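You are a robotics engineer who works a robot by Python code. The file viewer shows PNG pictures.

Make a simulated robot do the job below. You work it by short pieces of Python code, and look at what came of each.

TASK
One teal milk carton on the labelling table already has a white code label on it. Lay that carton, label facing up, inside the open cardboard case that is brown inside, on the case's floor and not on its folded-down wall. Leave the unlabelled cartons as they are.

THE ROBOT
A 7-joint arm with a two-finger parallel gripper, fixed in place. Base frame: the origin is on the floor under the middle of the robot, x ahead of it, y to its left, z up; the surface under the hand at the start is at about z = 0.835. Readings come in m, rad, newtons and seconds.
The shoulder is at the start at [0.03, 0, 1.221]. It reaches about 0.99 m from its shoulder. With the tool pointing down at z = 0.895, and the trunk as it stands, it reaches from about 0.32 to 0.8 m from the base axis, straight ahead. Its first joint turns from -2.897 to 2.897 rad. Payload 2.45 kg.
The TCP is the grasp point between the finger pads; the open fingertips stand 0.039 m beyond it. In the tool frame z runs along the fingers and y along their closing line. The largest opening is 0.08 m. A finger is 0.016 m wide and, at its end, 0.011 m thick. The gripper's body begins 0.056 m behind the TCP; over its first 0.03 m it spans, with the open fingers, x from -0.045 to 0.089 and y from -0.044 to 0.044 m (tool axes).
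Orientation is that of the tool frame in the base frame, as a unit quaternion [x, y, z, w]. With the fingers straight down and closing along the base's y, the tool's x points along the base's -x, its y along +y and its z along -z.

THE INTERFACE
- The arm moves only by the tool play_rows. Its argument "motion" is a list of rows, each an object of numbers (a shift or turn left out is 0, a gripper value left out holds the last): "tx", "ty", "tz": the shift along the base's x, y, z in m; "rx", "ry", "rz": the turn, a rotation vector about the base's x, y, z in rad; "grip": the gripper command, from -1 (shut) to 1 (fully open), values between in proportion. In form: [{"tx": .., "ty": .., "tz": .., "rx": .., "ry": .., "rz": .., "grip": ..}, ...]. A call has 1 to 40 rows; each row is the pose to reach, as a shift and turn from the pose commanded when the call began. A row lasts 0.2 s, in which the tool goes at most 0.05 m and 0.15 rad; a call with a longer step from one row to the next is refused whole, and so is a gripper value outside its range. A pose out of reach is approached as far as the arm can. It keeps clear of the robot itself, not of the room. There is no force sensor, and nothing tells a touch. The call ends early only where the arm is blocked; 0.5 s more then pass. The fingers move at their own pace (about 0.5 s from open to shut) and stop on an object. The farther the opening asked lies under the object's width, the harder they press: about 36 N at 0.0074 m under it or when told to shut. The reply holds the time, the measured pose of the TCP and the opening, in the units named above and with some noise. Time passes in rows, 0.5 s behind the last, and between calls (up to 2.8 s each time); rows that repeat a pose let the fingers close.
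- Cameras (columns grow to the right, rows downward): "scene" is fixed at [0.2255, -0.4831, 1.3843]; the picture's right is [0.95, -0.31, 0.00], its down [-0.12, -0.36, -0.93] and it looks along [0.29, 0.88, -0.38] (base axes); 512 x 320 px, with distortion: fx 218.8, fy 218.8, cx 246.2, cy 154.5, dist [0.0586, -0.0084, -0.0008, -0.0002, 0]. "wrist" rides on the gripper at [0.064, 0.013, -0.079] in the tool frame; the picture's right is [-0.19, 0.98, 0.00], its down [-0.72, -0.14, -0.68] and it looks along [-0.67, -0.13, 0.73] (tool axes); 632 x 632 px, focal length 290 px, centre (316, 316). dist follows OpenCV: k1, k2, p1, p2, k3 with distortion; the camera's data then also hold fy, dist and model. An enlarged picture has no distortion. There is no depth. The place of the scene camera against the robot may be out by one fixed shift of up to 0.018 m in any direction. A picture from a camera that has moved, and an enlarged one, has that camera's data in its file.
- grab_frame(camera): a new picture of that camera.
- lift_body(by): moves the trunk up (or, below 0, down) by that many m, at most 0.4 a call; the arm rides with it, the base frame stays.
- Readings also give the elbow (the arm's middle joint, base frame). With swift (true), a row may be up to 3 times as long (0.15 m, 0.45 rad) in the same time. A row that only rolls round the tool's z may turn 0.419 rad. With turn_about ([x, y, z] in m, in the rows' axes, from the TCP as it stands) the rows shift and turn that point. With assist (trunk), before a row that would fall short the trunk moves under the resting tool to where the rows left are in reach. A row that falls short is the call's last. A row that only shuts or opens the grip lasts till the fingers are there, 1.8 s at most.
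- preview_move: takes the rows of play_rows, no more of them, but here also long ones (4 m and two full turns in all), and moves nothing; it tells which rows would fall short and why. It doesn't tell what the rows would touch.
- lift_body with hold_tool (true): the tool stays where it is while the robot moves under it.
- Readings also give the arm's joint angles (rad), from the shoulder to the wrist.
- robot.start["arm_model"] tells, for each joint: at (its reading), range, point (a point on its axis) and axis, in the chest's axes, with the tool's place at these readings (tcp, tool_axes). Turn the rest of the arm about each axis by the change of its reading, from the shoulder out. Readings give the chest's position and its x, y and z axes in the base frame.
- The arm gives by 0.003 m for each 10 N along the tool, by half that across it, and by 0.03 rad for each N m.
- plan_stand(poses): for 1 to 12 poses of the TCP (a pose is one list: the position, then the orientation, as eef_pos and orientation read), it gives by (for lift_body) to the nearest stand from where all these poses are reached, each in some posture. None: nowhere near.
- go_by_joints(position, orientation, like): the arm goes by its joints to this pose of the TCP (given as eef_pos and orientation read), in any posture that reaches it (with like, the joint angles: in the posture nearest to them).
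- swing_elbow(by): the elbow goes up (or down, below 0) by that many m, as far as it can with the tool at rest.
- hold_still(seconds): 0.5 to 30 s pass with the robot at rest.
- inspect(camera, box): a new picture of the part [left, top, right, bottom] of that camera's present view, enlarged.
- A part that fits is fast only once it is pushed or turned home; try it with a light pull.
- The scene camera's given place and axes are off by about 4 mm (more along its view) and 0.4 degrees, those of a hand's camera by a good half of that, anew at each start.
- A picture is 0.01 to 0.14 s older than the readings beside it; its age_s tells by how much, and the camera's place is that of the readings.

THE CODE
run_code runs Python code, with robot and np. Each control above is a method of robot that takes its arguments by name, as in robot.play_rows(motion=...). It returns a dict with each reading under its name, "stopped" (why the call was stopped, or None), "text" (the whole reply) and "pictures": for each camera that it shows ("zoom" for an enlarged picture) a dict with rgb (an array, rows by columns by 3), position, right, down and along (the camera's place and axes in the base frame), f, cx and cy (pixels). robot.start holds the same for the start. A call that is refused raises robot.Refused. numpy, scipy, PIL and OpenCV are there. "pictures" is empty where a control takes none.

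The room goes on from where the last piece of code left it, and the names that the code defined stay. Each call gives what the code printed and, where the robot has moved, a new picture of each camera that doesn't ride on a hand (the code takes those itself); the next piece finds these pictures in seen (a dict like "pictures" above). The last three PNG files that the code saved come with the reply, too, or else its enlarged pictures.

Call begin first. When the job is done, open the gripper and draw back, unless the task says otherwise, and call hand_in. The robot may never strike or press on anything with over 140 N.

Request:
begin()

```text
The code runs in /workdir/runs/start0.
t: 0.0
eef_pos: [0.5145, 0.2929, 1.1024]
orientation: [0.0, 1.0, -0.001, 0.0]
grip_width: 0.0802
joint angles: [-0.337, 0.625, 0.284, 1.712, -0.223, 0.838, 0.719]
elbow: [0.2771, 0.0957, 1.5258]
trunk travel left (down, up): [-0.25, 0.29]
chest position: [0.0007, 0.0008, 1.2215]
chest axes: [[1.0, 0.0004, -0.0003], [-0.0004, 1.0, -0.0001], [0.0003, 0.0001, 1.0]]
at 0 s; pictures: scene
```

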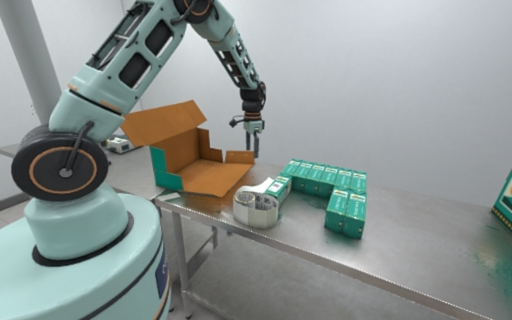

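```python
from PIL import Image
import json
print(robot.start.keys())
print({k:v for k,v in robot.start.items() if k not in('pictures',)})
def save(p,name):
    Image.fromarray(p['rgb'].astype(np.uint8)).save(name)
w=robot.grab_frame(camera='wrist')
print(w['text'])
W0=w['pictures']['wrist']
print({k:v for k,v in W0.items() if k!='rgb'})
save(W0,'w0.png')
z=robot.inspect(camera='scene',box=[215,140,385,250]); save(z['pictures']['zoom'],'z0.png')
print({k:v for k,v in z['pictures']['zoom'].items() if k!='rgb'})
z=robot.inspect(camera='scene',box=[110,85,290,225]); save(z['pictures']['zoom'],'z1.png')
```

```text
dict_keys(['stopped', 'text', 't', 'eef_pos', 'orientation', 'grip_width', 'joint angles', 'elbow', 'trunk travel left (down, up)', 'chest position', 'chest axes', 'pictures', 'arm_model'])
{'stopped': None, 'text': 't: 0.0\neef_pos: [0.5145, 0.2929, 1.1024]\norientation: [0.0, 1.0, -0.001, 0.0]\ngrip_width: 0.0802\njoint angles: [-0.337, 0.625, 0.284, 1.712, -0.223, 0.838, 0.719]\nelbow: [0.2771, 0.0957, 1.5258]\ntrunk travel left (down, up): [-0.25, 0.29]\nchest position: [0.0007, 0.0008, 1.2215]\nchest axes: [[1.0, 0.0004, -0.0003], [-0.0004, 1.0, -0.0001], [0.0003, 0.0001, 1.0]]', 't': 0.0, 'eef_pos': [0.5145, 0.2929, 1.1024], 'orientation': [0.0, 1.0, -0.001, 0.0], 'grip_width': 0.0802, 'joint angles': [-0.337, 0.625, 0.284, 1.712, -0.223, 0.838, 0.719], 'elbow': [0.2771, 0.0957, 1.5258], 'trunk travel left (down, up)': [-0.25, 0.29], 'chest position': [0.0007, 0.0008, 1.2215], 'chest axes': [[1.0, 0.0004, -0.0003], [-0.0004, 1.0, -0.0001], [0.0003, 0.0001, 1.0]], 'arm_model': {'at': [-0.33615, 0.6243, 0.28449, 1.71217, -0.22288, 0.83706, 0.71942], 'range': [[-2.86234, 2.86234], [-1.46608, 2.05949], [-2.56563, 2.56563], [0.03491, 2.56563], [-2.86234, 2.86234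], [-2.00713, 2.00713], [-3.00197, 3.00197]], 'point': [[0.0297, -0.0001, -0.1728], [0.0296, -0.0001, 0.0003], [0.0967, 0.0233, 0.099], [0.2787, 0.0987, 0.3073], [0.3708, 0.1678, 0.2557], [0.5131, 0.2924, 0.0853], [0.5131, 0.2924, 0.0153]], 'axis': [[0.0003, 0.0001, -1.0], [-0.3299, 0.944, 0.0], [0.5516, 0.1928, 0.8115], [-0.5317, 0.8309, 0.164], [0.5586, 0.4896, -0.6695], [-0.6592, 0.752, -0.0001], [0.0002, 0.0001, -1.0]], 'slides': [False, False, False, False, False, False, False], 'tcp': [0.5131, 0.2924, -0.1184], 'tool_axes': [[-1.0, -0.0004, -0.0002], [-0.0004, 1.0, 0.0001], [0.0002, 0.0001, -1.0]]}}
taken
{'position': array([0.4492, 0.3051, 1.1806]), 'right': array([ 1.922e-01,  9.814e-01, -3.000e-04]), 'down': array([ 0.7187, -0.1406,  0.6809]), 'along': array([ 0.6682, -0.1311, -0.7324]), 'f': 290.3, 'cx': 316.0, 'cy': 316.0, 'age_s': 0.047}
{'position': array([ 0.2255, -0.4831,  1.3843]), 'right': array([ 0.9506, -0.3104,  0.    ]), 'down': array([-0.1167, -0.3575, -0.9266]), 'along': array([ 0.2876,  0.8808, -0.3761]), 'f': 642.4, 'cx': 102.1, 'cy': 42.5, 'age_s': 0.045}
at 0 s; pictures: w0.png, z0.png, z1.png
```

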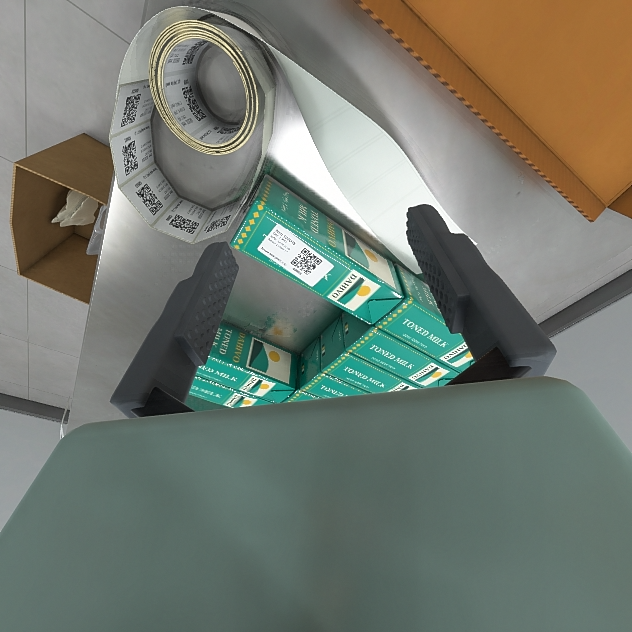

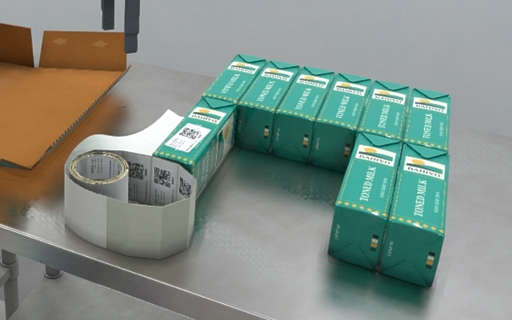

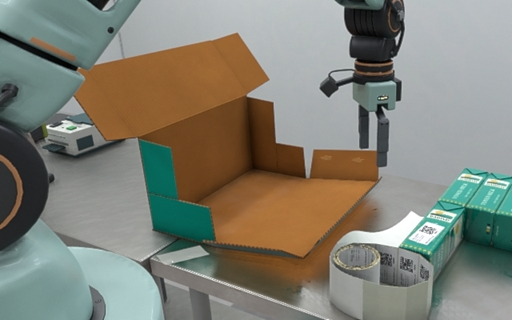

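```python
import cv2
from scipy.spatial.transform import Rotation as R
def ray(p,u,v):
    if 'dist' in p and p['dist'] is not None:
        K=np.array([[p['f'],0,p['cx']],[0,p.get('fy',p['f']),p['cy']],[0,0,1]])
        x,y=cv2.undistortPoints(np.array([[[u,v]]],float),K,np.array(p['dist'],float))[0,0]
    else:
        x=(u-p['cx'])/p['f'];y=(v-p['cy'])/p['f']
    d=np.array(p['along'])+x*np.array(p['right'])+y*np.array(p['down'])
    return np.array(p['position']),d/np.linalg.norm(d)
def onz(p,u,v,z):
    o,d=ray(p,u,v); return o+d*(z-o[2])/d[2]
def proj(p,X):
    d=np.array(X)-p['position']; zz=d@p['along']
    return np.array([p['cx']+p['f']*(d@p['right'])/zz,p['cy']+p['f']*(d@p['down'])/zz])
def tri(obs):
    A=np.zeros((3,3));b=np.zeros(3)
    for p,u,v in obs:
        o,d=ray(p,u,v);M=np.eye(3)-np.outer(d,d);A+=M;b+=M@o
    X=np.linalg.solve(A,b)
    return X,[np.round(proj(p,X)-[u,v],1) for p,u,v in obs]
np.set_printoptions(precision=4,suppress=True)
Z0=robot.inspect(camera='scene',box=[215,140,385,250])['pictures']['zoom']
Z1=robot.inspect(camera='scene',box=[110,85,290,225])['pictures']['zoom']
print(Z0['rgb'].shape,Z1['rgb'].shape)
print('label',tri([(W0,307,262),(Z0,190,133)]))
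for n,(u,v) in dict(a=(230,243),b=(264,173),c=(405,296),d=(371,324)).items(): print(n,onz(W0,u,v,0.9))
for n,(u,v) in dict(a=(595,221),b=(355,0)).items(): print(n,onz(W0,u,v,0.84))
for n,(u,v) in dict(a=(303,257),b=(380,179),c=(215,243),d=(155,230),e=(253,170),f=(307,178)).items(): print(n,onz(Z1,u,v,0.84))
z=robot.inspect(camera='wrist',box=[200,130,440,370]); save(z['pictures']['zoom'],'z0.png')
z=robot.inspect(camera='scene',box=[225,165,310,235]); save(z['pictures']['zoom'],'z1.png')
z=robot.inspect(camera='scene',box=[145,135,265,210]); save(z['pictures']['zoom'],'z2.png')
```

```text
(320, 512, 3) (320, 512, 3)
label (array([0.6106, 0.263 , 0.9073]), [array([-0.4, -5.4]), array([ 3.3, -2.1])])
a [0.5829 0.1851 0.9   ]
b [0.5227 0.2427 0.9   ]
c [0.6932 0.3697 0.9   ]
d [0.734  0.3251 0.9   ]
a [0.6694 0.611  0.84  ]
b [0.4288 0.3406 0.84  ]
a [0.3806 0.3434 0.84  ]
b [0.6491 0.6403 0.84  ]
c [0.2214 0.4491 0.84  ]
d [0.1031 0.5425 0.84  ]
e [0.3414 0.803  0.84  ]
f [0.4694 0.7056 0.84  ]
at 0 s; pictures: z0.png, z1.png, z2.png
```

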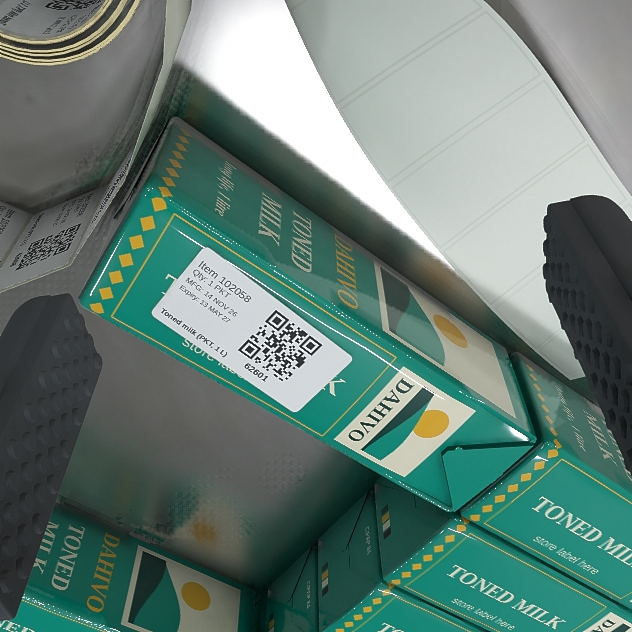

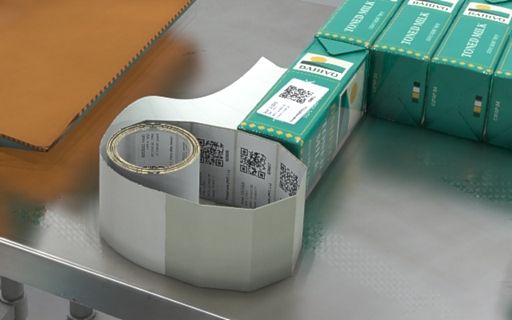

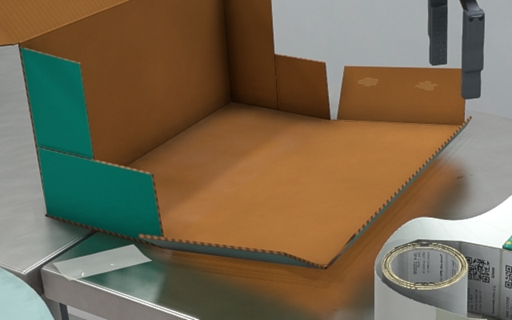

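```python
state={'pos':np.array(robot.start['eef_pos']),'R':R.from_quat(robot.start['orientation']),'last':robot.start}
def upd(r,show=True):
    state['pos']=np.array(r['eef_pos']);state['R']=R.from_quat(r['orientation']);state['last']=r
    if show: print('t',r['t'],'pos',r['eef_pos'],'q',r['orientation'],'grip',r['grip_width'],'stopped',r['stopped'],'\n  j',r['joint angles'],'elbow',r['elbow'],'chest',r['chest position'][2])
    return r
def mkrows(pos=None,Rt=None,grip=None,step=0.03,rstep=0.1,hold=1):
    p0,R0=state['pos'],state['R']
    dp=np.zeros(3) if pos is None else np.array(pos)-p0
    rv=np.zeros(3) if Rt is None else (Rt*R0.inv()).as_rotvec()
    n=int(max(1,np.ceil(np.linalg.norm(dp)/step),np.ceil(np.linalg.norm(rv)/rstep)))
    rows=[]
    for i in list(range(1,n+1))+[n]*hold:
        s=i/n
        row=dict(tx=dp[0]*s,ty=dp[1]*s,tz=dp[2]*s,rx=rv[0]*s,ry=rv[1]*s,rz=rv[2]*s)
        row={k:float(v) for k,v in row.items()}
        if grip is not None: row['grip']=float(grip)
        rows.append(row)
    return rows
def goto(pos=None,Rt=None,grip=None,step=0.03,rstep=0.1,hold=1,**kw):
    r=robot.play_rows(motion=mkrows(pos,Rt,grip,step,rstep,hold),**kw)
    return upd(r)
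def prev(pos=None,Rt=None,**kw):
    r=robot.preview_move(motion=mkrows(pos,Rt,hold=0,**kw)); print(r['text']); return r
Rdown=R.from_quat([0,1,0,0])
def Ryaw(deg,tilt=0):
    # tilt about the tool's own y axis
    return R.from_euler('z',deg,degrees=True)*Rdown*R.from_euler('y',tilt,degrees=True)
def wrist(name=None):
    p=robot.grab_frame(camera='wrist')['pictures']['wrist']
    if name: save(p,name)
    return p
def zoom(cam,box,name=None):
    p=robot.inspect(camera=cam,box=[int(b) for b in box])['pictures']['zoom']
    if name: save(p,name)
    return p
print(Ryaw(0,20).as_matrix())
prev([0.55,0.25,1.2],Ryaw(0,20))
```

```text
[[-0.9397  0.     -0.342 ]
 [ 0.      1.      0.    ]
 [ 0.342   0.     -0.9397]]
every row is in reach
at 0 s; pictures: scene
```

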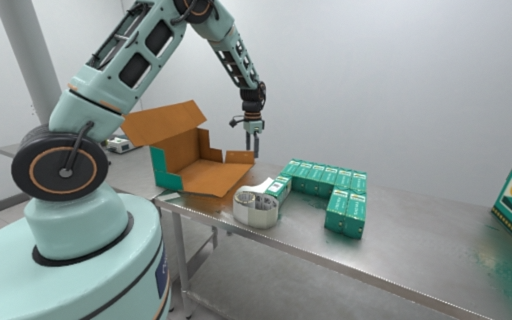

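```python
goto([0.60,0.24,1.13],Ryaw(0,20))
W1=wrist('w1.png')
```

```text
t 1.4 pos [0.5981, 0.2407, 1.1288] q [-0.001, 0.985, 0.003, -0.174] grip 0.0802 stopped None 
  j [-0.182, 0.873, 0.326, 1.201, -0.099, 1.417, 0.464] elbow [0.3566, 0.0762, 1.4502] chest 1.2215
at 1 s; pictures: scene, w1.png
```

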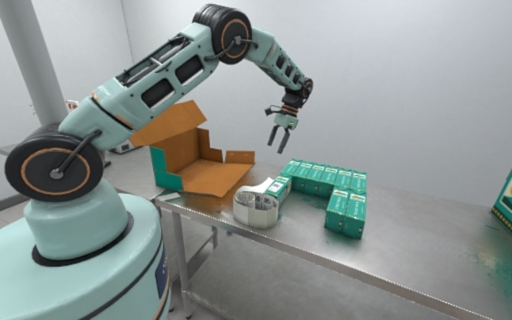

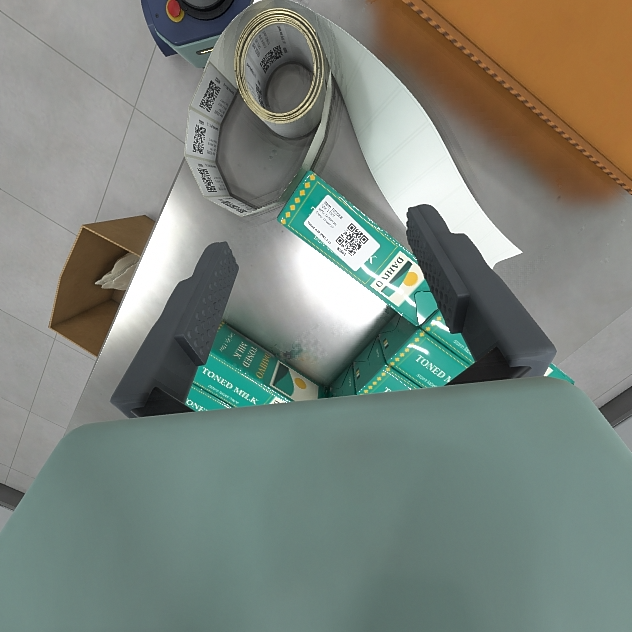

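```python
W1z=zoom('wrist',[250,140,470,360],'w1z.png')
goto([0.68,0.22,1.10],Ryaw(0,30))
W2=wrist('w2.png')
```

```text
t 3.9 pos [0.6799, 0.2194, 1.1014] q [-0.002, 0.967, -0.001, -0.254] grip 0.0802 stopped None 
  j [-0.262, 1.379, 0.204, 0.246, -0.042, 2.007, 0.339] elbow [0.4175, 0.1123, 1.2612] chest 1.2211
at 4 s; pictures: scene, w1z.png, w2.png
```

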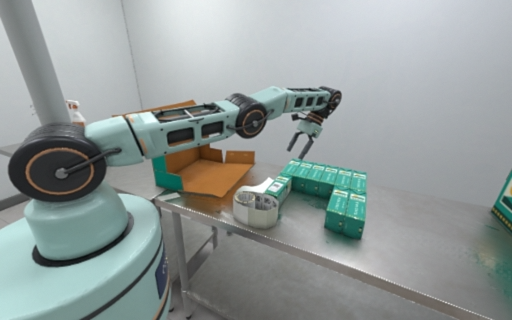

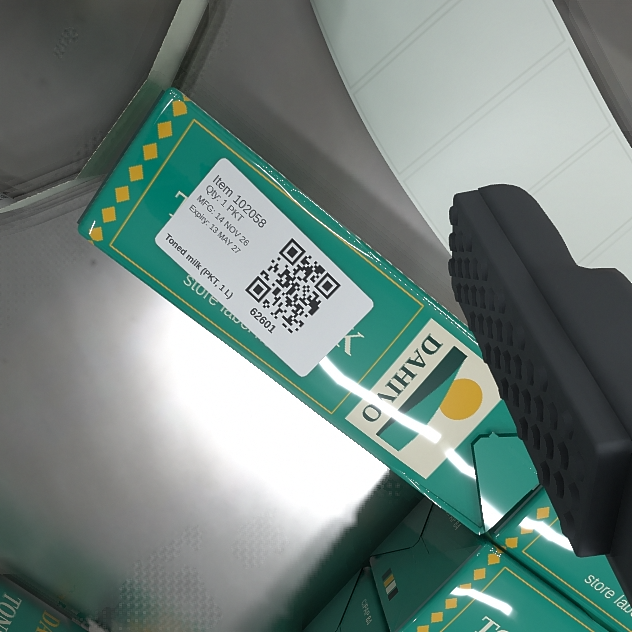

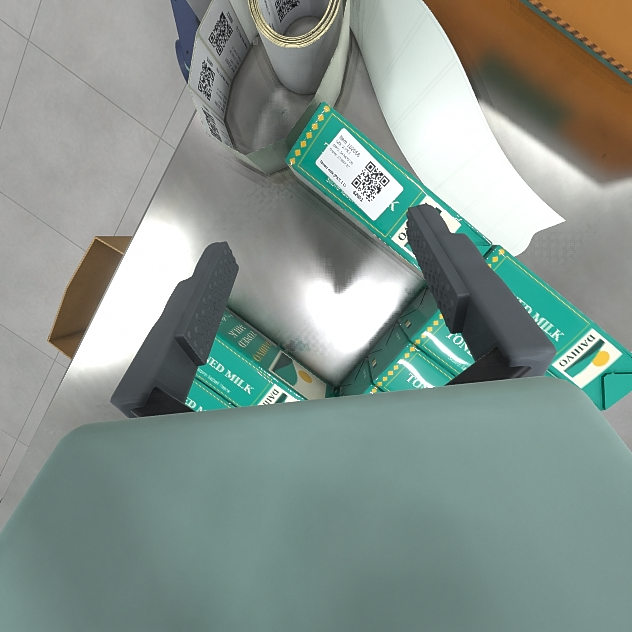

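```python
W2z=zoom('wrist',[270,70,520,320],'w2z.png')
def mkzoom(p,box,size=632):
    s=size/(box[2]-box[0]);q=dict(p);q['f']=p['f']*s;q['cx']=(p['cx']-box[0])*s;q['cy']=(p['cy']-box[1])*s;return q
W0z=mkzoom(W0,[200,130,440,370])
print({k:v for k,v in W2z.items() if k!='rgb'},{k:v for k,v in mkzoom(W2,[270,70,520,320]).items() if k!='rgb'})
```

```text
{'position': array([0.6631, 0.232 , 1.201 ]), 'right': array([ 0.1631,  0.9819, -0.0965]), 'down': array([ 0.9607, -0.1357,  0.2424]), 'along': array([ 0.2248, -0.1323, -0.9654]), 'f': 733.8, 'cx': 116.3, 'cy': 621.9, 'age_s': 0.049} {'position': array([0.6631, 0.232 , 1.201 ]), 'right': array([ 0.1631,  0.9819, -0.0965]), 'down': array([ 0.9607, -0.1357,  0.2424]), 'along': array([ 0.2248, -0.1323, -0.9654]), 'f': 733.8784, 'cx': 116.288, 'cy': 621.888, 'age_s': 0.049}
at 4 s; pictures: w2z.png
```

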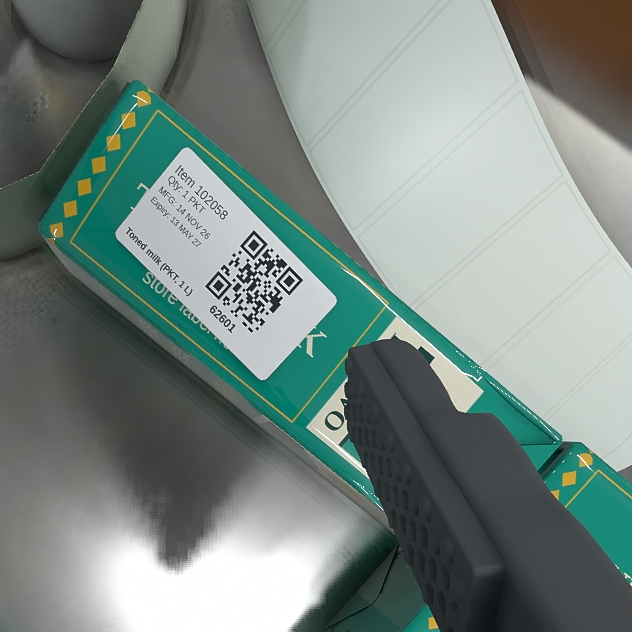

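```python
pts={
'fr1':[(W0z,174,213),(W1z,194,120),(W2z,158,111)],
'fr2':[(W0z,115,316),(W1z,110,249),(W2z,70,243)],
'fr3':[(W0z,322,437),(W1z,332,413),(W2z,293,422)],
'fr4':[(W0z,392,350),(W1z,424,297),(W2z,388,306)],
'qr1':[(W0z,279,320),(W1z,293,250),(W2z,254,243)],
'qr2':[(W0z,251,361),(W1z,258,293),(W2z,218,288)],
'qr3':[(W0z,311,344),(W1z,327,286),(W2z,289,281)],
'sun':[(W0z,431,424),(W1z,462,400)],
'tip':[(W0z,536,444),(W2z,560,444)],
}
P={}
for k,v in pts.items():
    X,e=tri(v);P[k]=X;print(k,X,e)
ax=(P['fr3']-P['fr2']+P['fr4']-P['fr1'])/2;print(ax,np.degrees(np.arctan2(ax[1],ax[0])))
zt=np.mean([P[k][2] for k in ['fr1','fr2','fr3','fr4']]);print(zt)
for n,p,u,v in [('c1',W1z,172,88),('c2',W1z,78,228),('c3',W1z,484,535),('c1',W2z,135,80),('c2',W2z,38,224),('c4',W2z,562,442),('c3',W0z,455,513),('c4',W0z,538,442),('c2',W0z,80,298)]:
    print(n,onz(p,u,v,zt-0.002))
```

```text
fr1 [0.5525 0.2367 0.911 ] [array([0.3, 0. ]), array([-0.5,  0.2]), array([ 0.1, -0.2])]
fr2 [0.5884 0.1994 0.9106] [array([-2.6,  0.7]), array([ 0.7, -1.7]), array([2. , 1.6])]
fr3 [0.6636 0.2708 0.9121] [array([ 0.3, -0.3]), array([-0.6,  0.9]), array([ 0.2, -0.6])]
fr4 [0.6276 0.3086 0.9066] [array([ 4., -1.]), array([-2.8,  4.4]), array([-1.9, -3.5])]
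qr1 [0.6007 0.2642 0.9134] [array([-1.2, -0.4]), array([-0.1,  0.7]), array([ 1.4, -0.3])]
qr2 [0.6135 0.2497 0.9185] [array([-1.7, -1.4]), array([0.2, 2.9]), array([ 1.7, -1.6])]
qr3 [0.6151 0.2747 0.9119] [array([-0.3,  0.1]), array([-0.3, -0.3]), array([0.5, 0.2])]
sun [0.6661 0.3197 0.9119] [array([0.7, 0.2]), array([-0.8, -0.1])]
tip [0.6875 0.3652 0.9105] [array([-1. , -0.4]), array([1.4, 0.1])]
[ 0.0752  0.0717 -0.0015] 43.63291380557383
0.9100717067772771
c1 [0.5412 0.2311 0.9081]
c2 [0.5799 0.1886 0.9081]
c3 [0.7263 0.3264 0.9081]
c1 [0.5404 0.2302 0.9081]
c2 [0.5786 0.1879 0.9081]
c4 [0.687  0.3665 0.9081]
c3 [0.7278 0.3268 0.9081]
c4 [0.6889 0.3671 0.9081]
c2 [0.5793 0.1888 0.9081]
at 4 s; pictures: none, as the robot has not moved
```

```python
goto([0.58,0.26,1.2],Ryaw(0,10))
prev([0.52,0.36,1.2],Ryaw(120,10))
```

```text
t 5.9 pos [0.5816, 0.2595, 1.2002] q [0.002, 0.996, -0.002, -0.09] grip 0.0802 stopped None 
  j [-0.312, 0.675, 0.169, 1.309, -0.028, 1.328, 0.469] elbow [0.2972, 0.0943, 1.5109] chest 1.219
every row is in reach
at 6 s; pictures: scene
```

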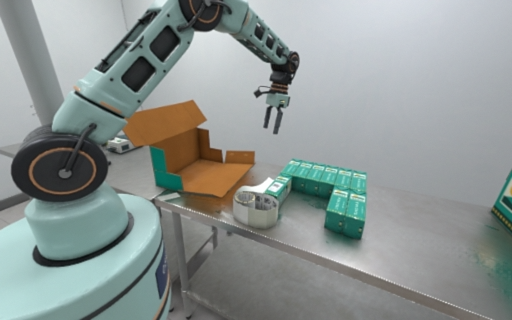

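```python
goto([0.54,0.30,1.22],Ryaw(130,-10),rstep=0.12)
W3=wrist('w3.png')
```

```text
t 10.5 pos [0.5401, 0.3005, 1.2202] q [0.903, -0.422, -0.079, -0.035] grip 0.0802 stopped None 
  j [0.033, 0.67, 0.794, 1.473, -0.309, 1.192, -1.504] elbow [0.3045, 0.0167, 1.523] chest 1.2212
at 11 s; pictures: scene, w3.png
```

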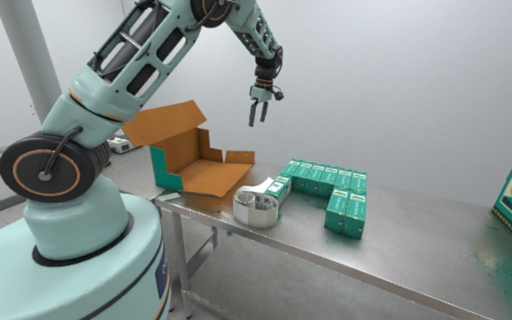

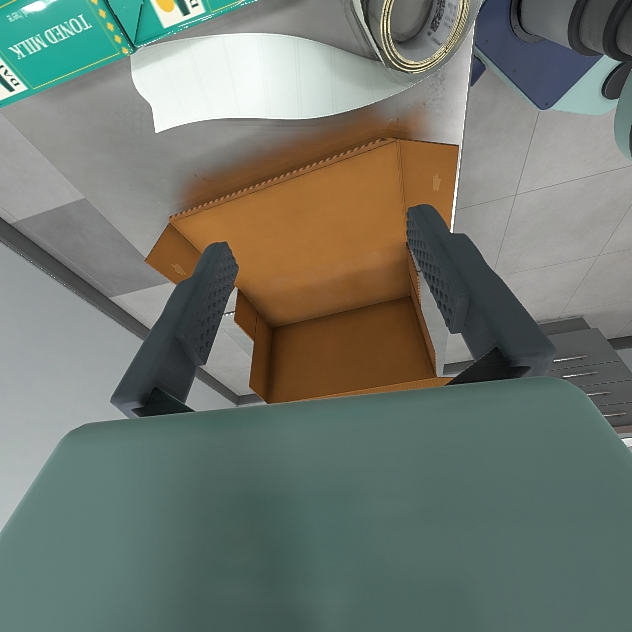

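```python
W3z=zoom('wrist',[135,95,475,435],'w3z.png')
goto([0.50,0.36,1.25],Ryaw(130,-28),rstep=0.1)
W4=wrist('w4.png')
```

```text
t 11.9 pos [0.4998, 0.3583, 1.2486] q [0.879, -0.411, -0.218, -0.101] grip 0.0802 stopped None 
  j [0.077, 0.723, 0.932, 1.445, -0.079, 1.208, -1.527] elbow [0.3177, 0.01, 1.5089] chest 1.2212
at 12 s; pictures: scene, w3z.png, w4.png
```

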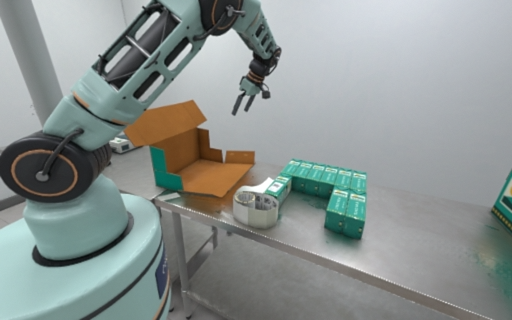

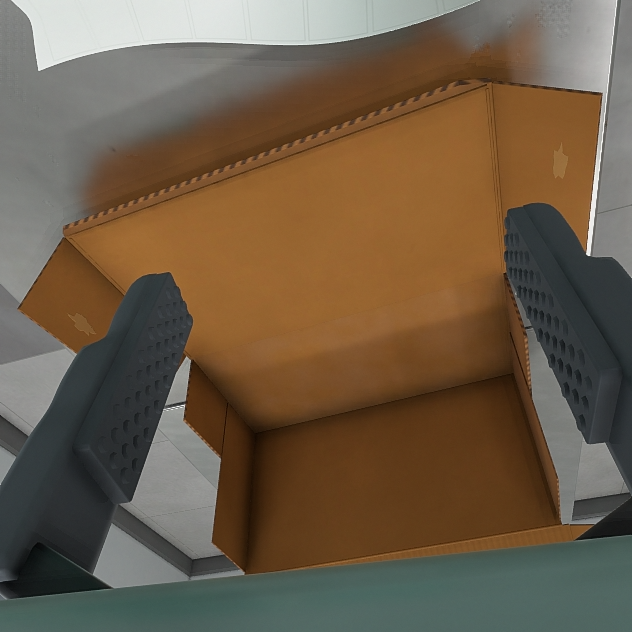

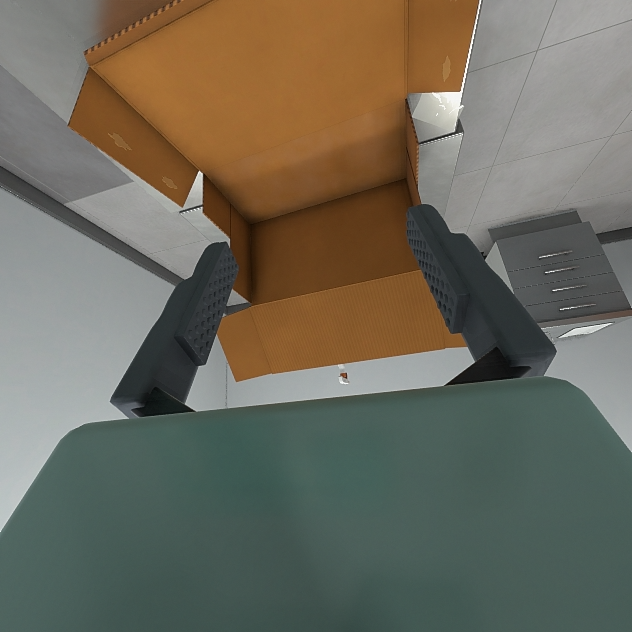

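```python
W4z=zoom('wrist',[160,60,490,390],'w4z.png')
S1z=zoom('scene',[115,90,275,210],'s1z.png')
```

```text
at 12 s; pictures: w4z.png, s1z.png
```

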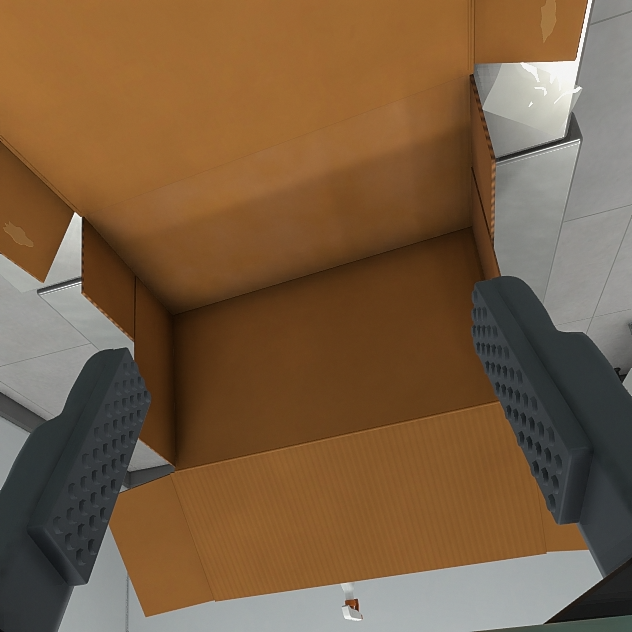

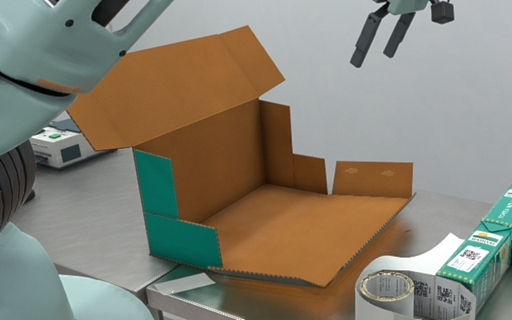

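```python
pts={
'floor_back_far':[(W3z,257,432),(W4z,174,314),(S1z,266,183)],
'floor_back_near':[(W3z,513,374),(W4z,472,226)],
'floor_front_far':[(W3z,190,357),(W4z,82,215),(S1z,329,194)],
'floor_front_near':[(W4z,472,75),(S1z,222,268),(W3z,504,273)],
'flap_far_top':[(W3z,184,420),(W4z,82,291),(S1z,325,158)],
'flap_near_top':[(W4z,495,160),(S1z,216,228),(W3z,526,330)],
'back_top_far':[(W3z,246,573),(W4z,175,470),(S1z,259,98)],
'back_top_near':[(W3z,561,524),(S1z,133,148)],
'sideflap_top_far':[(W3z,212,541),(S1z,290,106)],
'lid_far':[(W4z,216,601),(S1z,222,34)],
'lid_flap_far':[(W4z,146,616),(S1z,248,25)],
'wall_far':[(W3z,66,236),(W4,89,66),(S1z,412,196)],
'wall_near':[(W3z,489,84),(S1z,326,287)],
'wallflap_far':[(W3z,19,309),(W4,69,124),(S1z,413,163)],
}
for k,v in pts.items():
    X,e=tri(v);P[k]=X;print(k,X,e)
```

```text
floor_back_far [0.3489 0.8599 0.8182] [array([0.4, 1.3]), array([0.4, 0.9]), array([0.9, 1. ])]
floor_back_near [0.1135 0.5716 0.835 ] [array([0.6, 0.1]), array([-0.8, -0.1])]
floor_front_far [0.4825 0.7476 0.8175] [array([2.2, 2.6]), array([-0.1,  1.4]), array([1.8, 1.3])]
floor_front_near [0.2275 0.4612 0.8295] [array([0.3, 4.5]), array([3.6, 3. ]), array([2.5, 4.3])]
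flap_far_top [0.4772 0.7554 0.9059] [array([1.2, 0.8]), array([0.7, 2.7]), array([1.3, 1.1])]
flap_near_top [0.2223 0.4641 0.9114] [array([-0.2, -2.1]), array([1.4, 1.6]), array([1.4, 5. ])]
back_top_far [0.3487 0.8699 1.0304] [array([-0.2,  1.6]), array([ 0., -1.]), array([0.1, 0.3])]
back_top_near [0.0974 0.5828 1.0351] [array([-0.2, -0.8]), array([-0.2, -0.5])]
sideflap_top_far [0.4118 0.817  1.0195] [array([0.2, 1.1]), array([0.2, 0.5])]
lid_far [0.283  0.9209 1.1752] [array([-0.1, -1.8]), array([-0.2, -1. ])]
lid_flap_far [0.3486 0.9937 1.1818] [array([-0.1, -1.1]), array([-0.1, -0.6])]
wall_far [0.6368 0.6011 0.8557] [array([2.6, 3.8]), array([2.7, 1.7]), array([2.8, 0.7])]
wall_near [0.3812 0.3216 0.8507] [array([1.1, 2.9]), array([1.2, 0.7])]
wallflap_far [0.6541 0.6461 0.9139] [array([3.9, 1.2]), array([2. , 2.9]), array([2.5, 0.6])]
at 12 s; pictures: none, as the robot has not moved
```

```python
prev([0.36,0.60,1.2],Ryaw(135,0))
goto([0.38,0.58,1.2],Ryaw(135,0),rstep=0.1)
W5=wrist('w5.png')
```

```text
every row is in reach
t 14.5 pos [0.3792, 0.5809, 1.201] q [0.924, -0.382, -0.001, -0.002] grip 0.0802 stopped None 
  j [-0.7, 0.846, 0.651, 1.127, -0.485, 1.311, -1.056] elbow [0.2632, 0.2291, 1.4657] chest 1.2212
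at 14 s; pictures: scene, w5.png
```

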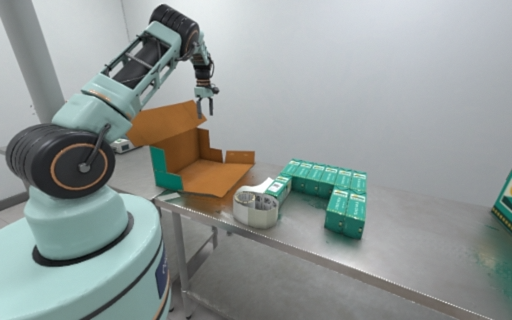

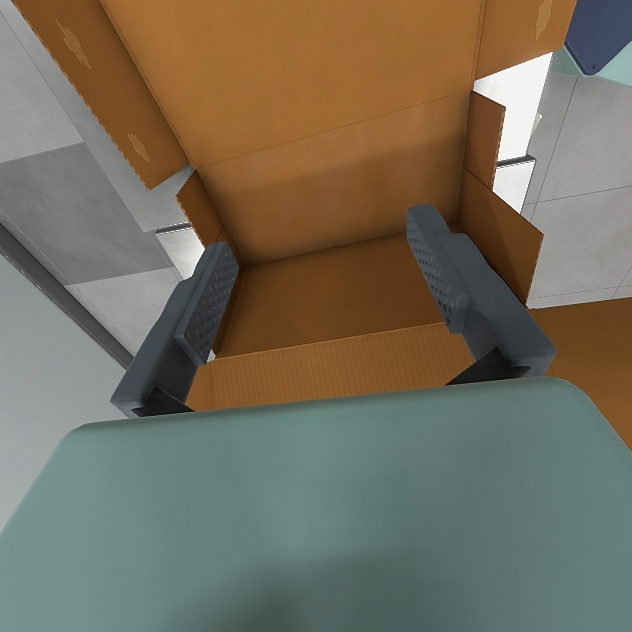

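```python
W5z=zoom('wrist',[160,10,560,410],'w5z.png')
pts={
'floor_back_far':[(W3z,257,432),(W4z,174,314),(W5,245,266)],
'floor_back_near':[(W3z,513,374),(W4z,472,226),(W5,459,220)],
'floor_front_far':[(W3z,190,357),(W4z,82,215),(W5,195,168)],
'floor_front_near':[(W4z,472,75),(W3z,504,273),(W5,471,91)],
'flap_far_top':[(W3z,184,420),(W4z,82,291),(W5,176,197)],
'flap_near_top':[(W4z,495,160),(W5,505,107)],
'back_top_far':[(W3z,246,573),(W4z,175,470),(W5,215,359)],
'back_top_near':[(W3z,561,524),(W5,526,308)],
}
for k,v in pts.items():
    X,e=tri(v);P[k]=X;print(k,X,e)
```

```text
floor_back_far [0.3559 0.8455 0.8283] [array([-0.7,  0.7]), array([-1.2, -0.5]), array([ 1.2, -0. ])]
floor_back_near [0.1129 0.5711 0.8356] [array([1.3, 0.4]), array([0.1, 0.2]), array([-1.2, -0.4])]
floor_front_far [0.4868 0.7324 0.8297] [array([1.3, 1.2]), array([-2.3, -1.9]), array([0.2, 0.2])]
floor_front_near [0.2349 0.4568 0.8332] [array([-1.3, -1.6]), array([0.9, 0.9]), array([0.1, 0.2])]
flap_far_top [0.4816 0.7374 0.9181] [array([ 0.5, -0. ]), array([-1.2,  0.2]), array([0.3, 0. ])]
flap_near_top [0.2319 0.4596 0.9236] [array([-0.9, -0.2]), array([0.7, 0.1])]
back_top_far [0.3554 0.8534 1.0375] [array([-0.8,  1.8]), array([-0.9, -1.3]), array([ 1.5, -0.3])]
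back_top_near [0.1095 0.5738 1.0428] [array([0.4, 0.3]), array([-0.4, -0.2])]
at 14 s; pictures: w5z.png
```

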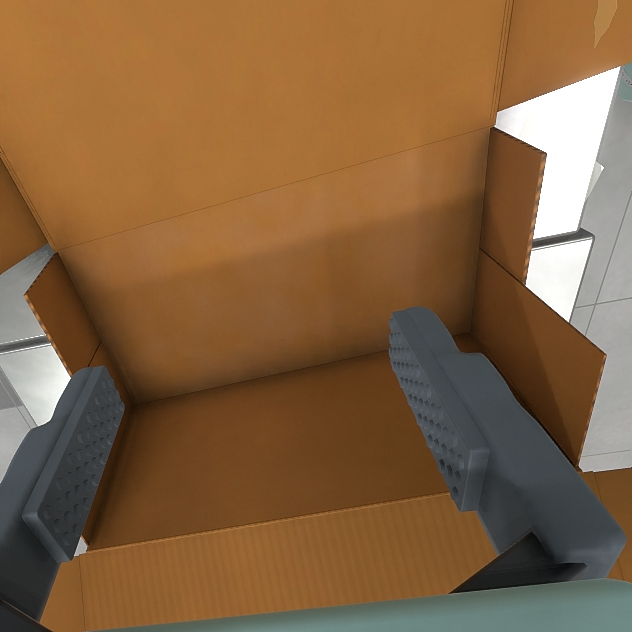

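```python
def onvert(p,u,v,xy):
    o,d=ray(p,u,v);t=(np.array(xy)-o[:2])@d[:2]/(d[:2]@d[:2]);return o+t*d
print(onvert(W0z,174,117,[0.5408,0.2306]),onvert(W0z,510,352,[0.688,0.3668]))
goto([0.56,0.33,1.17],Ryaw(60,0),rstep=0.12)
goto([0.57,0.33,1.05],Ryaw(43,10),rstep=0.12)
W6=wrist('w6.png')
```

```text
[0.5408 0.2306 0.838 ] [0.6876 0.3684 0.8351]
t 17.7 pos [0.5609, 0.332, 1.1698] q [-0.502, 0.865, 0.0, -0.004] grip 0.0802 stopped None 
  j [-0.337, 0.681, 0.347, 1.415, -0.243, 1.096, -0.326] elbow [0.2923, 0.1067, 1.5142] chest 1.2212
t 19.4 pos [0.5688, 0.3294, 1.0497] q [-0.363, 0.928, -0.032, -0.079] grip 0.0802 stopped None 
  j [-0.414, 0.908, 0.246, 1.319, -0.251, 1.114, -0.028] elbow [0.3413, 0.1455, 1.4363] chest 1.2199
at 19 s; pictures: scene, w6.png
```

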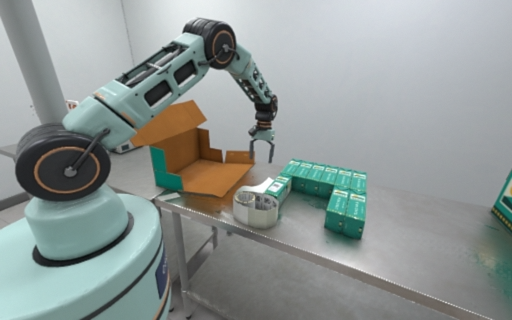

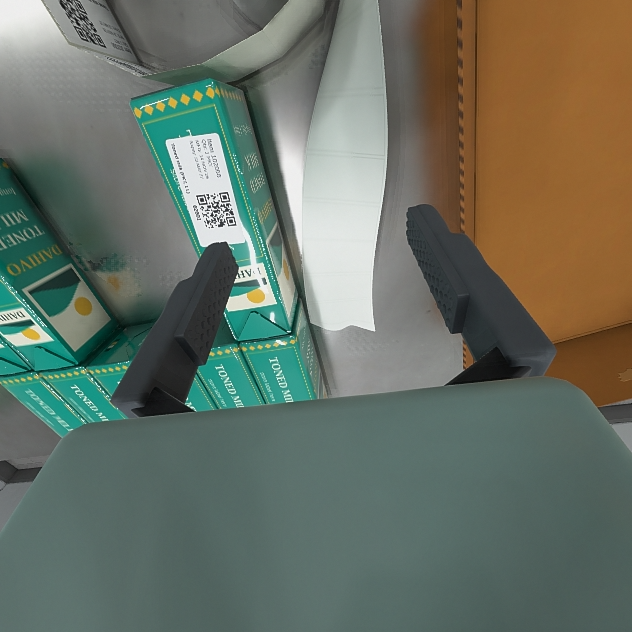

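```python
W6z=zoom('wrist',[110,55,410,355],'w6z.png')
```

```text
at 19 s; pictures: w6z.png
```

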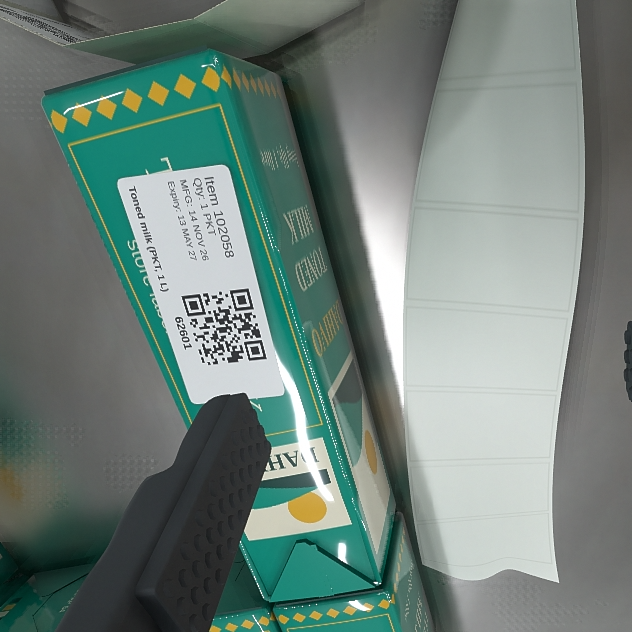

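```python
pts={
'fr1':[(W0z,174,213),(W1z,194,120),(W2z,158,111),(W6z,219,104)],
'fr2':[(W1z,110,249),(W2z,70,243),(W6z,69,143)],
'fr4':[(W1z,424,297),(W2z,388,306),(W6z,320,425)],
'qr1':[(W0z,279,320),(W1z,293,250),(W2z,254,243),(W6z,240,298)],
'qr3':[(W0z,311,344),(W1z,327,286),(W2z,289,281),(W6z,255,351)],
'sun':[(W0z,431,424),(W1z,462,400),(W6z,307,508)],
'strip_corner':[(W1,523,253),(W2,565,221),(W3,156,132),(W6,375,331)],
}
for k,v in pts.items():
    X,e=tri(v);P[k]=X;print(k,X,e)
for n,p,u,v in [('c1',W6z,212,48),('c2',W6z,41,95),('c3',W6z,268,603),('c4',W6z,382,585)]:
    print(n,onz(p,u,v,0.909))
C=np.array([0.634,0.278]);a=np.radians(43.2);ua=np.array([np.cos(a),np.sin(a)]);un=np.array([-np.sin(a),np.cos(a)])
for u,v in [(413,200),(405,300),(405,385),(408,460),(420,565)]:
    X=onz(W6z,u,v,0.84);print('strip edge',(X[:2]-C)@ua,(X[:2]-C)@un)
for u,v in [(285,75),(395,505)]:
    X=onz(W6z,u,v,0.835);print('bottom edge',(X[:2]-C)@ua,(X[:2]-C)@un)
goto([0.634,0.278,1.0],Ryaw(43.2,0))
W7=wrist('w7.png')
```

```text
fr1 [0.5526 0.2365 0.9117] [array([-0.2,  1.4]), array([-1. ,  0.8]), array([-0.3, -0.4]), array([ 2.6, -0.1])]
fr2 [0.5881 0.1989 0.9115] [array([-1. , -1.8]), array([0.2, 0.5]), array([-0. ,  2.1])]
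fr4 [0.6279 0.3078 0.9117] [array([-2.2,  7.9]), array([-0.4, -4.7]), array([ 3.9, -1.2])]
qr1 [0.6007 0.2638 0.9143] [array([-2.3,  0.9]), array([-1.1,  1.1]), array([ 0.5, -0.8]), array([3.5, 1.3])]
qr3 [0.6152 0.2745 0.9127] [array([-0.8,  1.3]), array([-0.7,  0.2]), array([0.2, 0.1]), array([ 2. , -0.5])]
sun [0.6658 0.3192 0.9124] [array([-0.3,  0.5]), array([-1.8, -0.4]), array([1.5, 1. ])]
strip_corner [0.6796 0.4776 0.8322] [array([-1.8, -0.1]), array([-1.2,  0.2]), array([0.1, 1.6]), array([0.2, 1. ])]
c1 [0.5419 0.2284 0.909 ]
c2 [0.5803 0.1872 0.909 ]
c3 [0.7259 0.3253 0.909 ]
c4 [0.6861 0.366  0.909 ]
strip edge -0.04829649704600935 0.07112495984399805
strip edge -0.009943053214133801 0.058855610703585706
strip edge 0.028840345946814786 0.04997290699984193
strip edge 0.06873401317223467 0.042477325908726854
strip edge 0.13637145030294756 0.03448824566907976
bottom edge -0.09988858258354283 0.030340687250148234
bottom edge 0.09678492887281478 0.02818953244676869
t 20.9 pos [0.635, 0.2776, 1.0003] q [-0.369, 0.929, 0.0, -0.001] grip 0.0802 stopped None 
  j [-0.286, 0.979, 0.248, 1.318, -0.269, 0.876, -0.155] elbow [0.3701, 0.1085, 1.4124] chest 1.2199
at 21 s; pictures: scene, w7.png
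```

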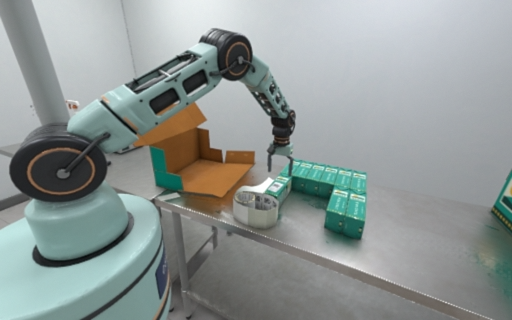

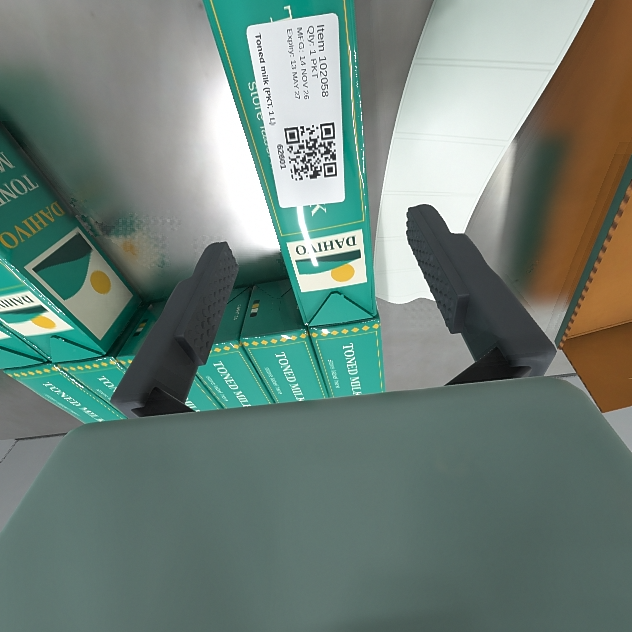

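```python
def intool(X): return state['R'].inv().apply(np.array(X)-state['pos'])
E={}
for n,(u,v) in dict(l0=(202,0),l1=(305,324),r0=(353,0),r1=(376,314)).items():
    E[n]=intool(onz(W7,u,v,0.909));print(n,E[n])
m0=(E['l0']+E['r0'])/2;m1=(E['l1']+E['r1'])/2
print(m0,m1,np.degrees(np.arctan2(m1[1]-m0[1],-(m1[0]-m0[0]))))
print('qr',tri([(W0z,279,320),(W1z,293,250),(W2z,254,243),(W6z,240,298),(W7,329,129)]))
q=Ryaw(48).as_quat().tolist();q0=Ryaw(43.2).as_quat().tolist()
print(robot.plan_stand(poses=[[0.634,0.278,0.885]+q0,[0.634,0.278,1.05]+q0,[0.301,0.648,1.05]+q,[0.301,0.648,0.885]+q])['text'])
W7z=zoom('wrist',[180,0,480,300],'w7z.png')
```

```text
l0 [ 0.0852 -0.0304  0.0914]
l1 [-0.0986 -0.0298  0.0911]
r0 [0.0735 0.0284 0.0915]
r1 [-0.0987  0.0279  0.0911]
[ 0.0794 -0.001   0.0914] [-0.0987 -0.001   0.0911] -0.002307544587346379
qr (array([0.6011, 0.2637, 0.914 ]), [array([-2.3,  1.5]), array([-1.3,  2.3]), array([0.3, 0.9]), array([3. , 2.2]), array([ 2.1, -2.7])])
by: 0.0
at 21 s; pictures: scene, w7z.png
```

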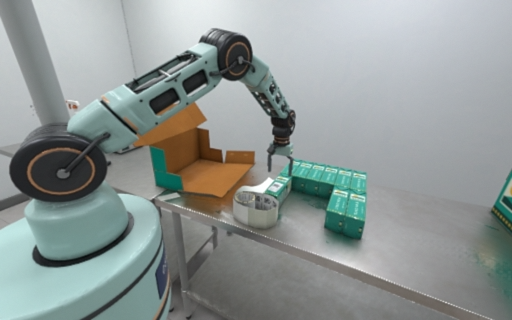

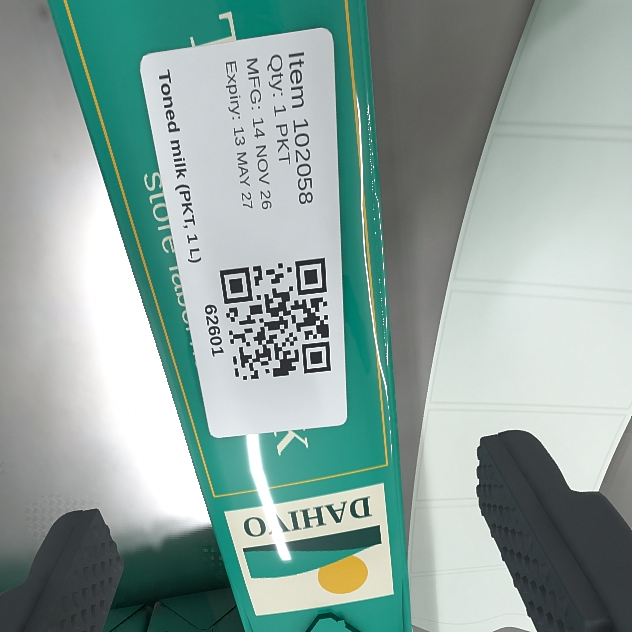

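```python
G=np.array([0.6342,0.2758])
goto([*G,0.96],Ryaw(43.2),step=0.02)
goto([*G,0.888],Ryaw(43.2),step=0.012,hold=2)
W8=wrist('w8.png')
S=zoom('scene',[225,140,335,230],'s.png')
```

```text
t 21.9 pos [0.6334, 0.2751, 0.9607] q [-0.369, 0.929, -0.001, -0.002] grip 0.0802 stopped None 
  j [-0.291, 1.042, 0.234, 1.314, -0.279, 0.82, -0.152] elbow [0.3797, 0.1148, 1.394] chest 1.2199
t 23.8 pos [0.6345, 0.2763, 0.8879] q [-0.368, 0.93, 0.001, 0.005] grip 0.0802 stopped None 
  j [-0.307, 1.166, 0.209, 1.274, -0.293, 0.721, -0.143] elbow [0.3952, 0.122, 1.3437] chest 1.2199
at 24 s; pictures: scene, w8.png, s.png
```

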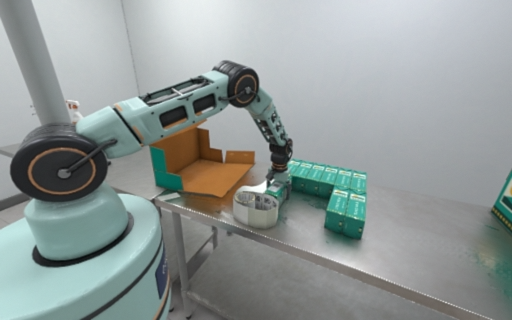

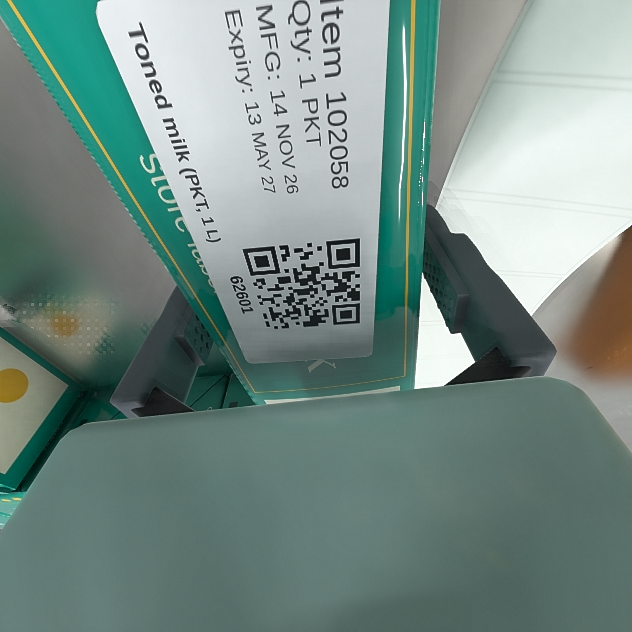

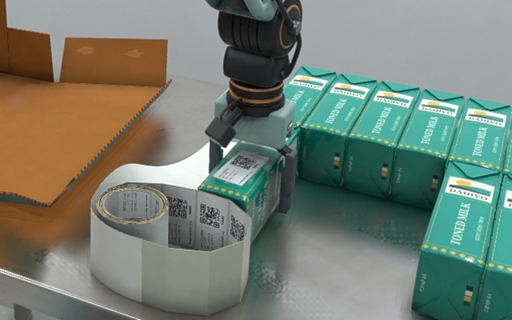

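```python
r=upd(robot.play_rows(motion=[{'grip':0.8},{'grip':0.65},{'grip':0.5},{'grip':0.38},{'grip':0.28},{'grip':0.28},{'grip':0.28},{'grip':0.28}]))
W9=wrist('w9.png')
```

```text
t 26.6 pos [0.6344, 0.2766, 0.8875] q [-0.366, 0.931, 0.002, 0.005] grip 0.061 stopped None 
  j [-0.305, 1.166, 0.211, 1.272, -0.29, 0.723, -0.14] elbow [0.3993, 0.1279, 1.3455] chest 1.2199
at 27 s; pictures: scene, w9.png
```

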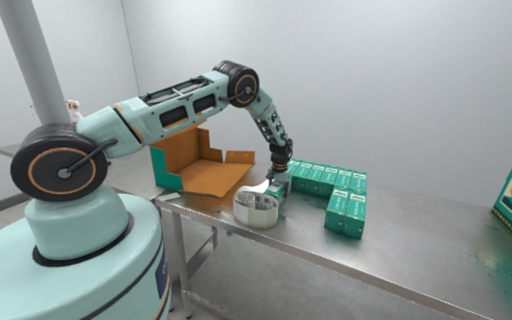

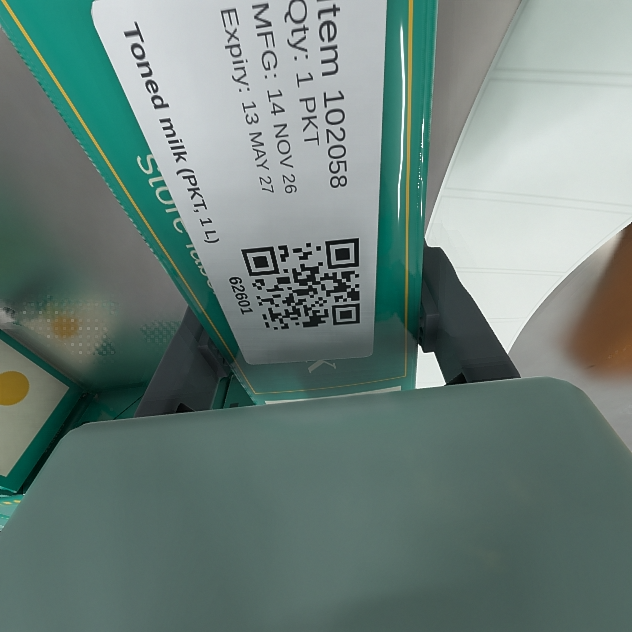

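```python
pick_z=state['pos'][2]
r=upd(robot.play_rows(motion=[{'tz':z} for z in [0.002,0.005,0.009,0.014,0.02,0.026,0.03,0.03]]))
W10=wrist('w10.png')
S=zoom('scene',[225,140,335,230],'s.png')
```

```text
t 28.5 pos [0.6347, 0.2764, 0.9175] q [-0.366, 0.931, 0.001, 0.004] grip 0.061 stopped None 
  j [-0.3, 1.11, 0.218, 1.299, -0.283, 0.756, -0.143] elbow [0.3911, 0.121, 1.3658] chest 1.2208
at 29 s; pictures: scene, w10.png, s.png
```

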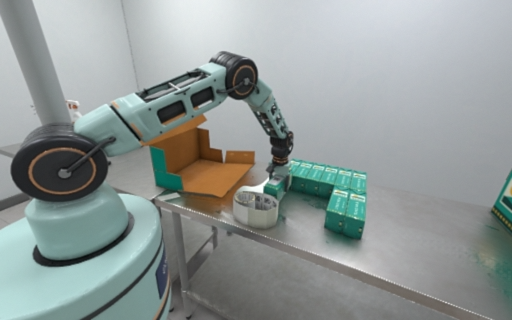

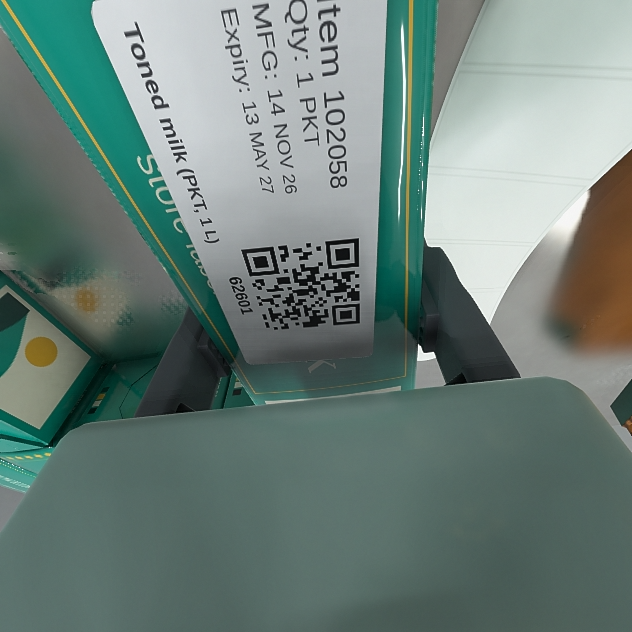

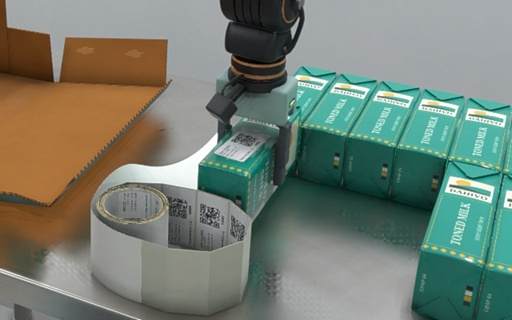

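```python
goto([*G,1.07],Ryaw(43.2),step=0.015)
T=np.array([0.302,0.647])
prev([*T,1.07],Ryaw(48))
W11=wrist('w11.png')
S=zoom('scene',[215,110,385,250],'s.png')
```

```text
t 31.5 pos [0.6329, 0.2757, 1.0703] q [-0.37, 0.929, -0.003, -0.001] grip 0.061 stopped None 
  j [-0.279, 0.874, 0.255, 1.318, -0.241, 0.981, -0.175] elbow [0.3498, 0.1016, 1.4527] chest 1.2209
every row is in reach
at 31 s; pictures: scene, w11.png, s.png
```

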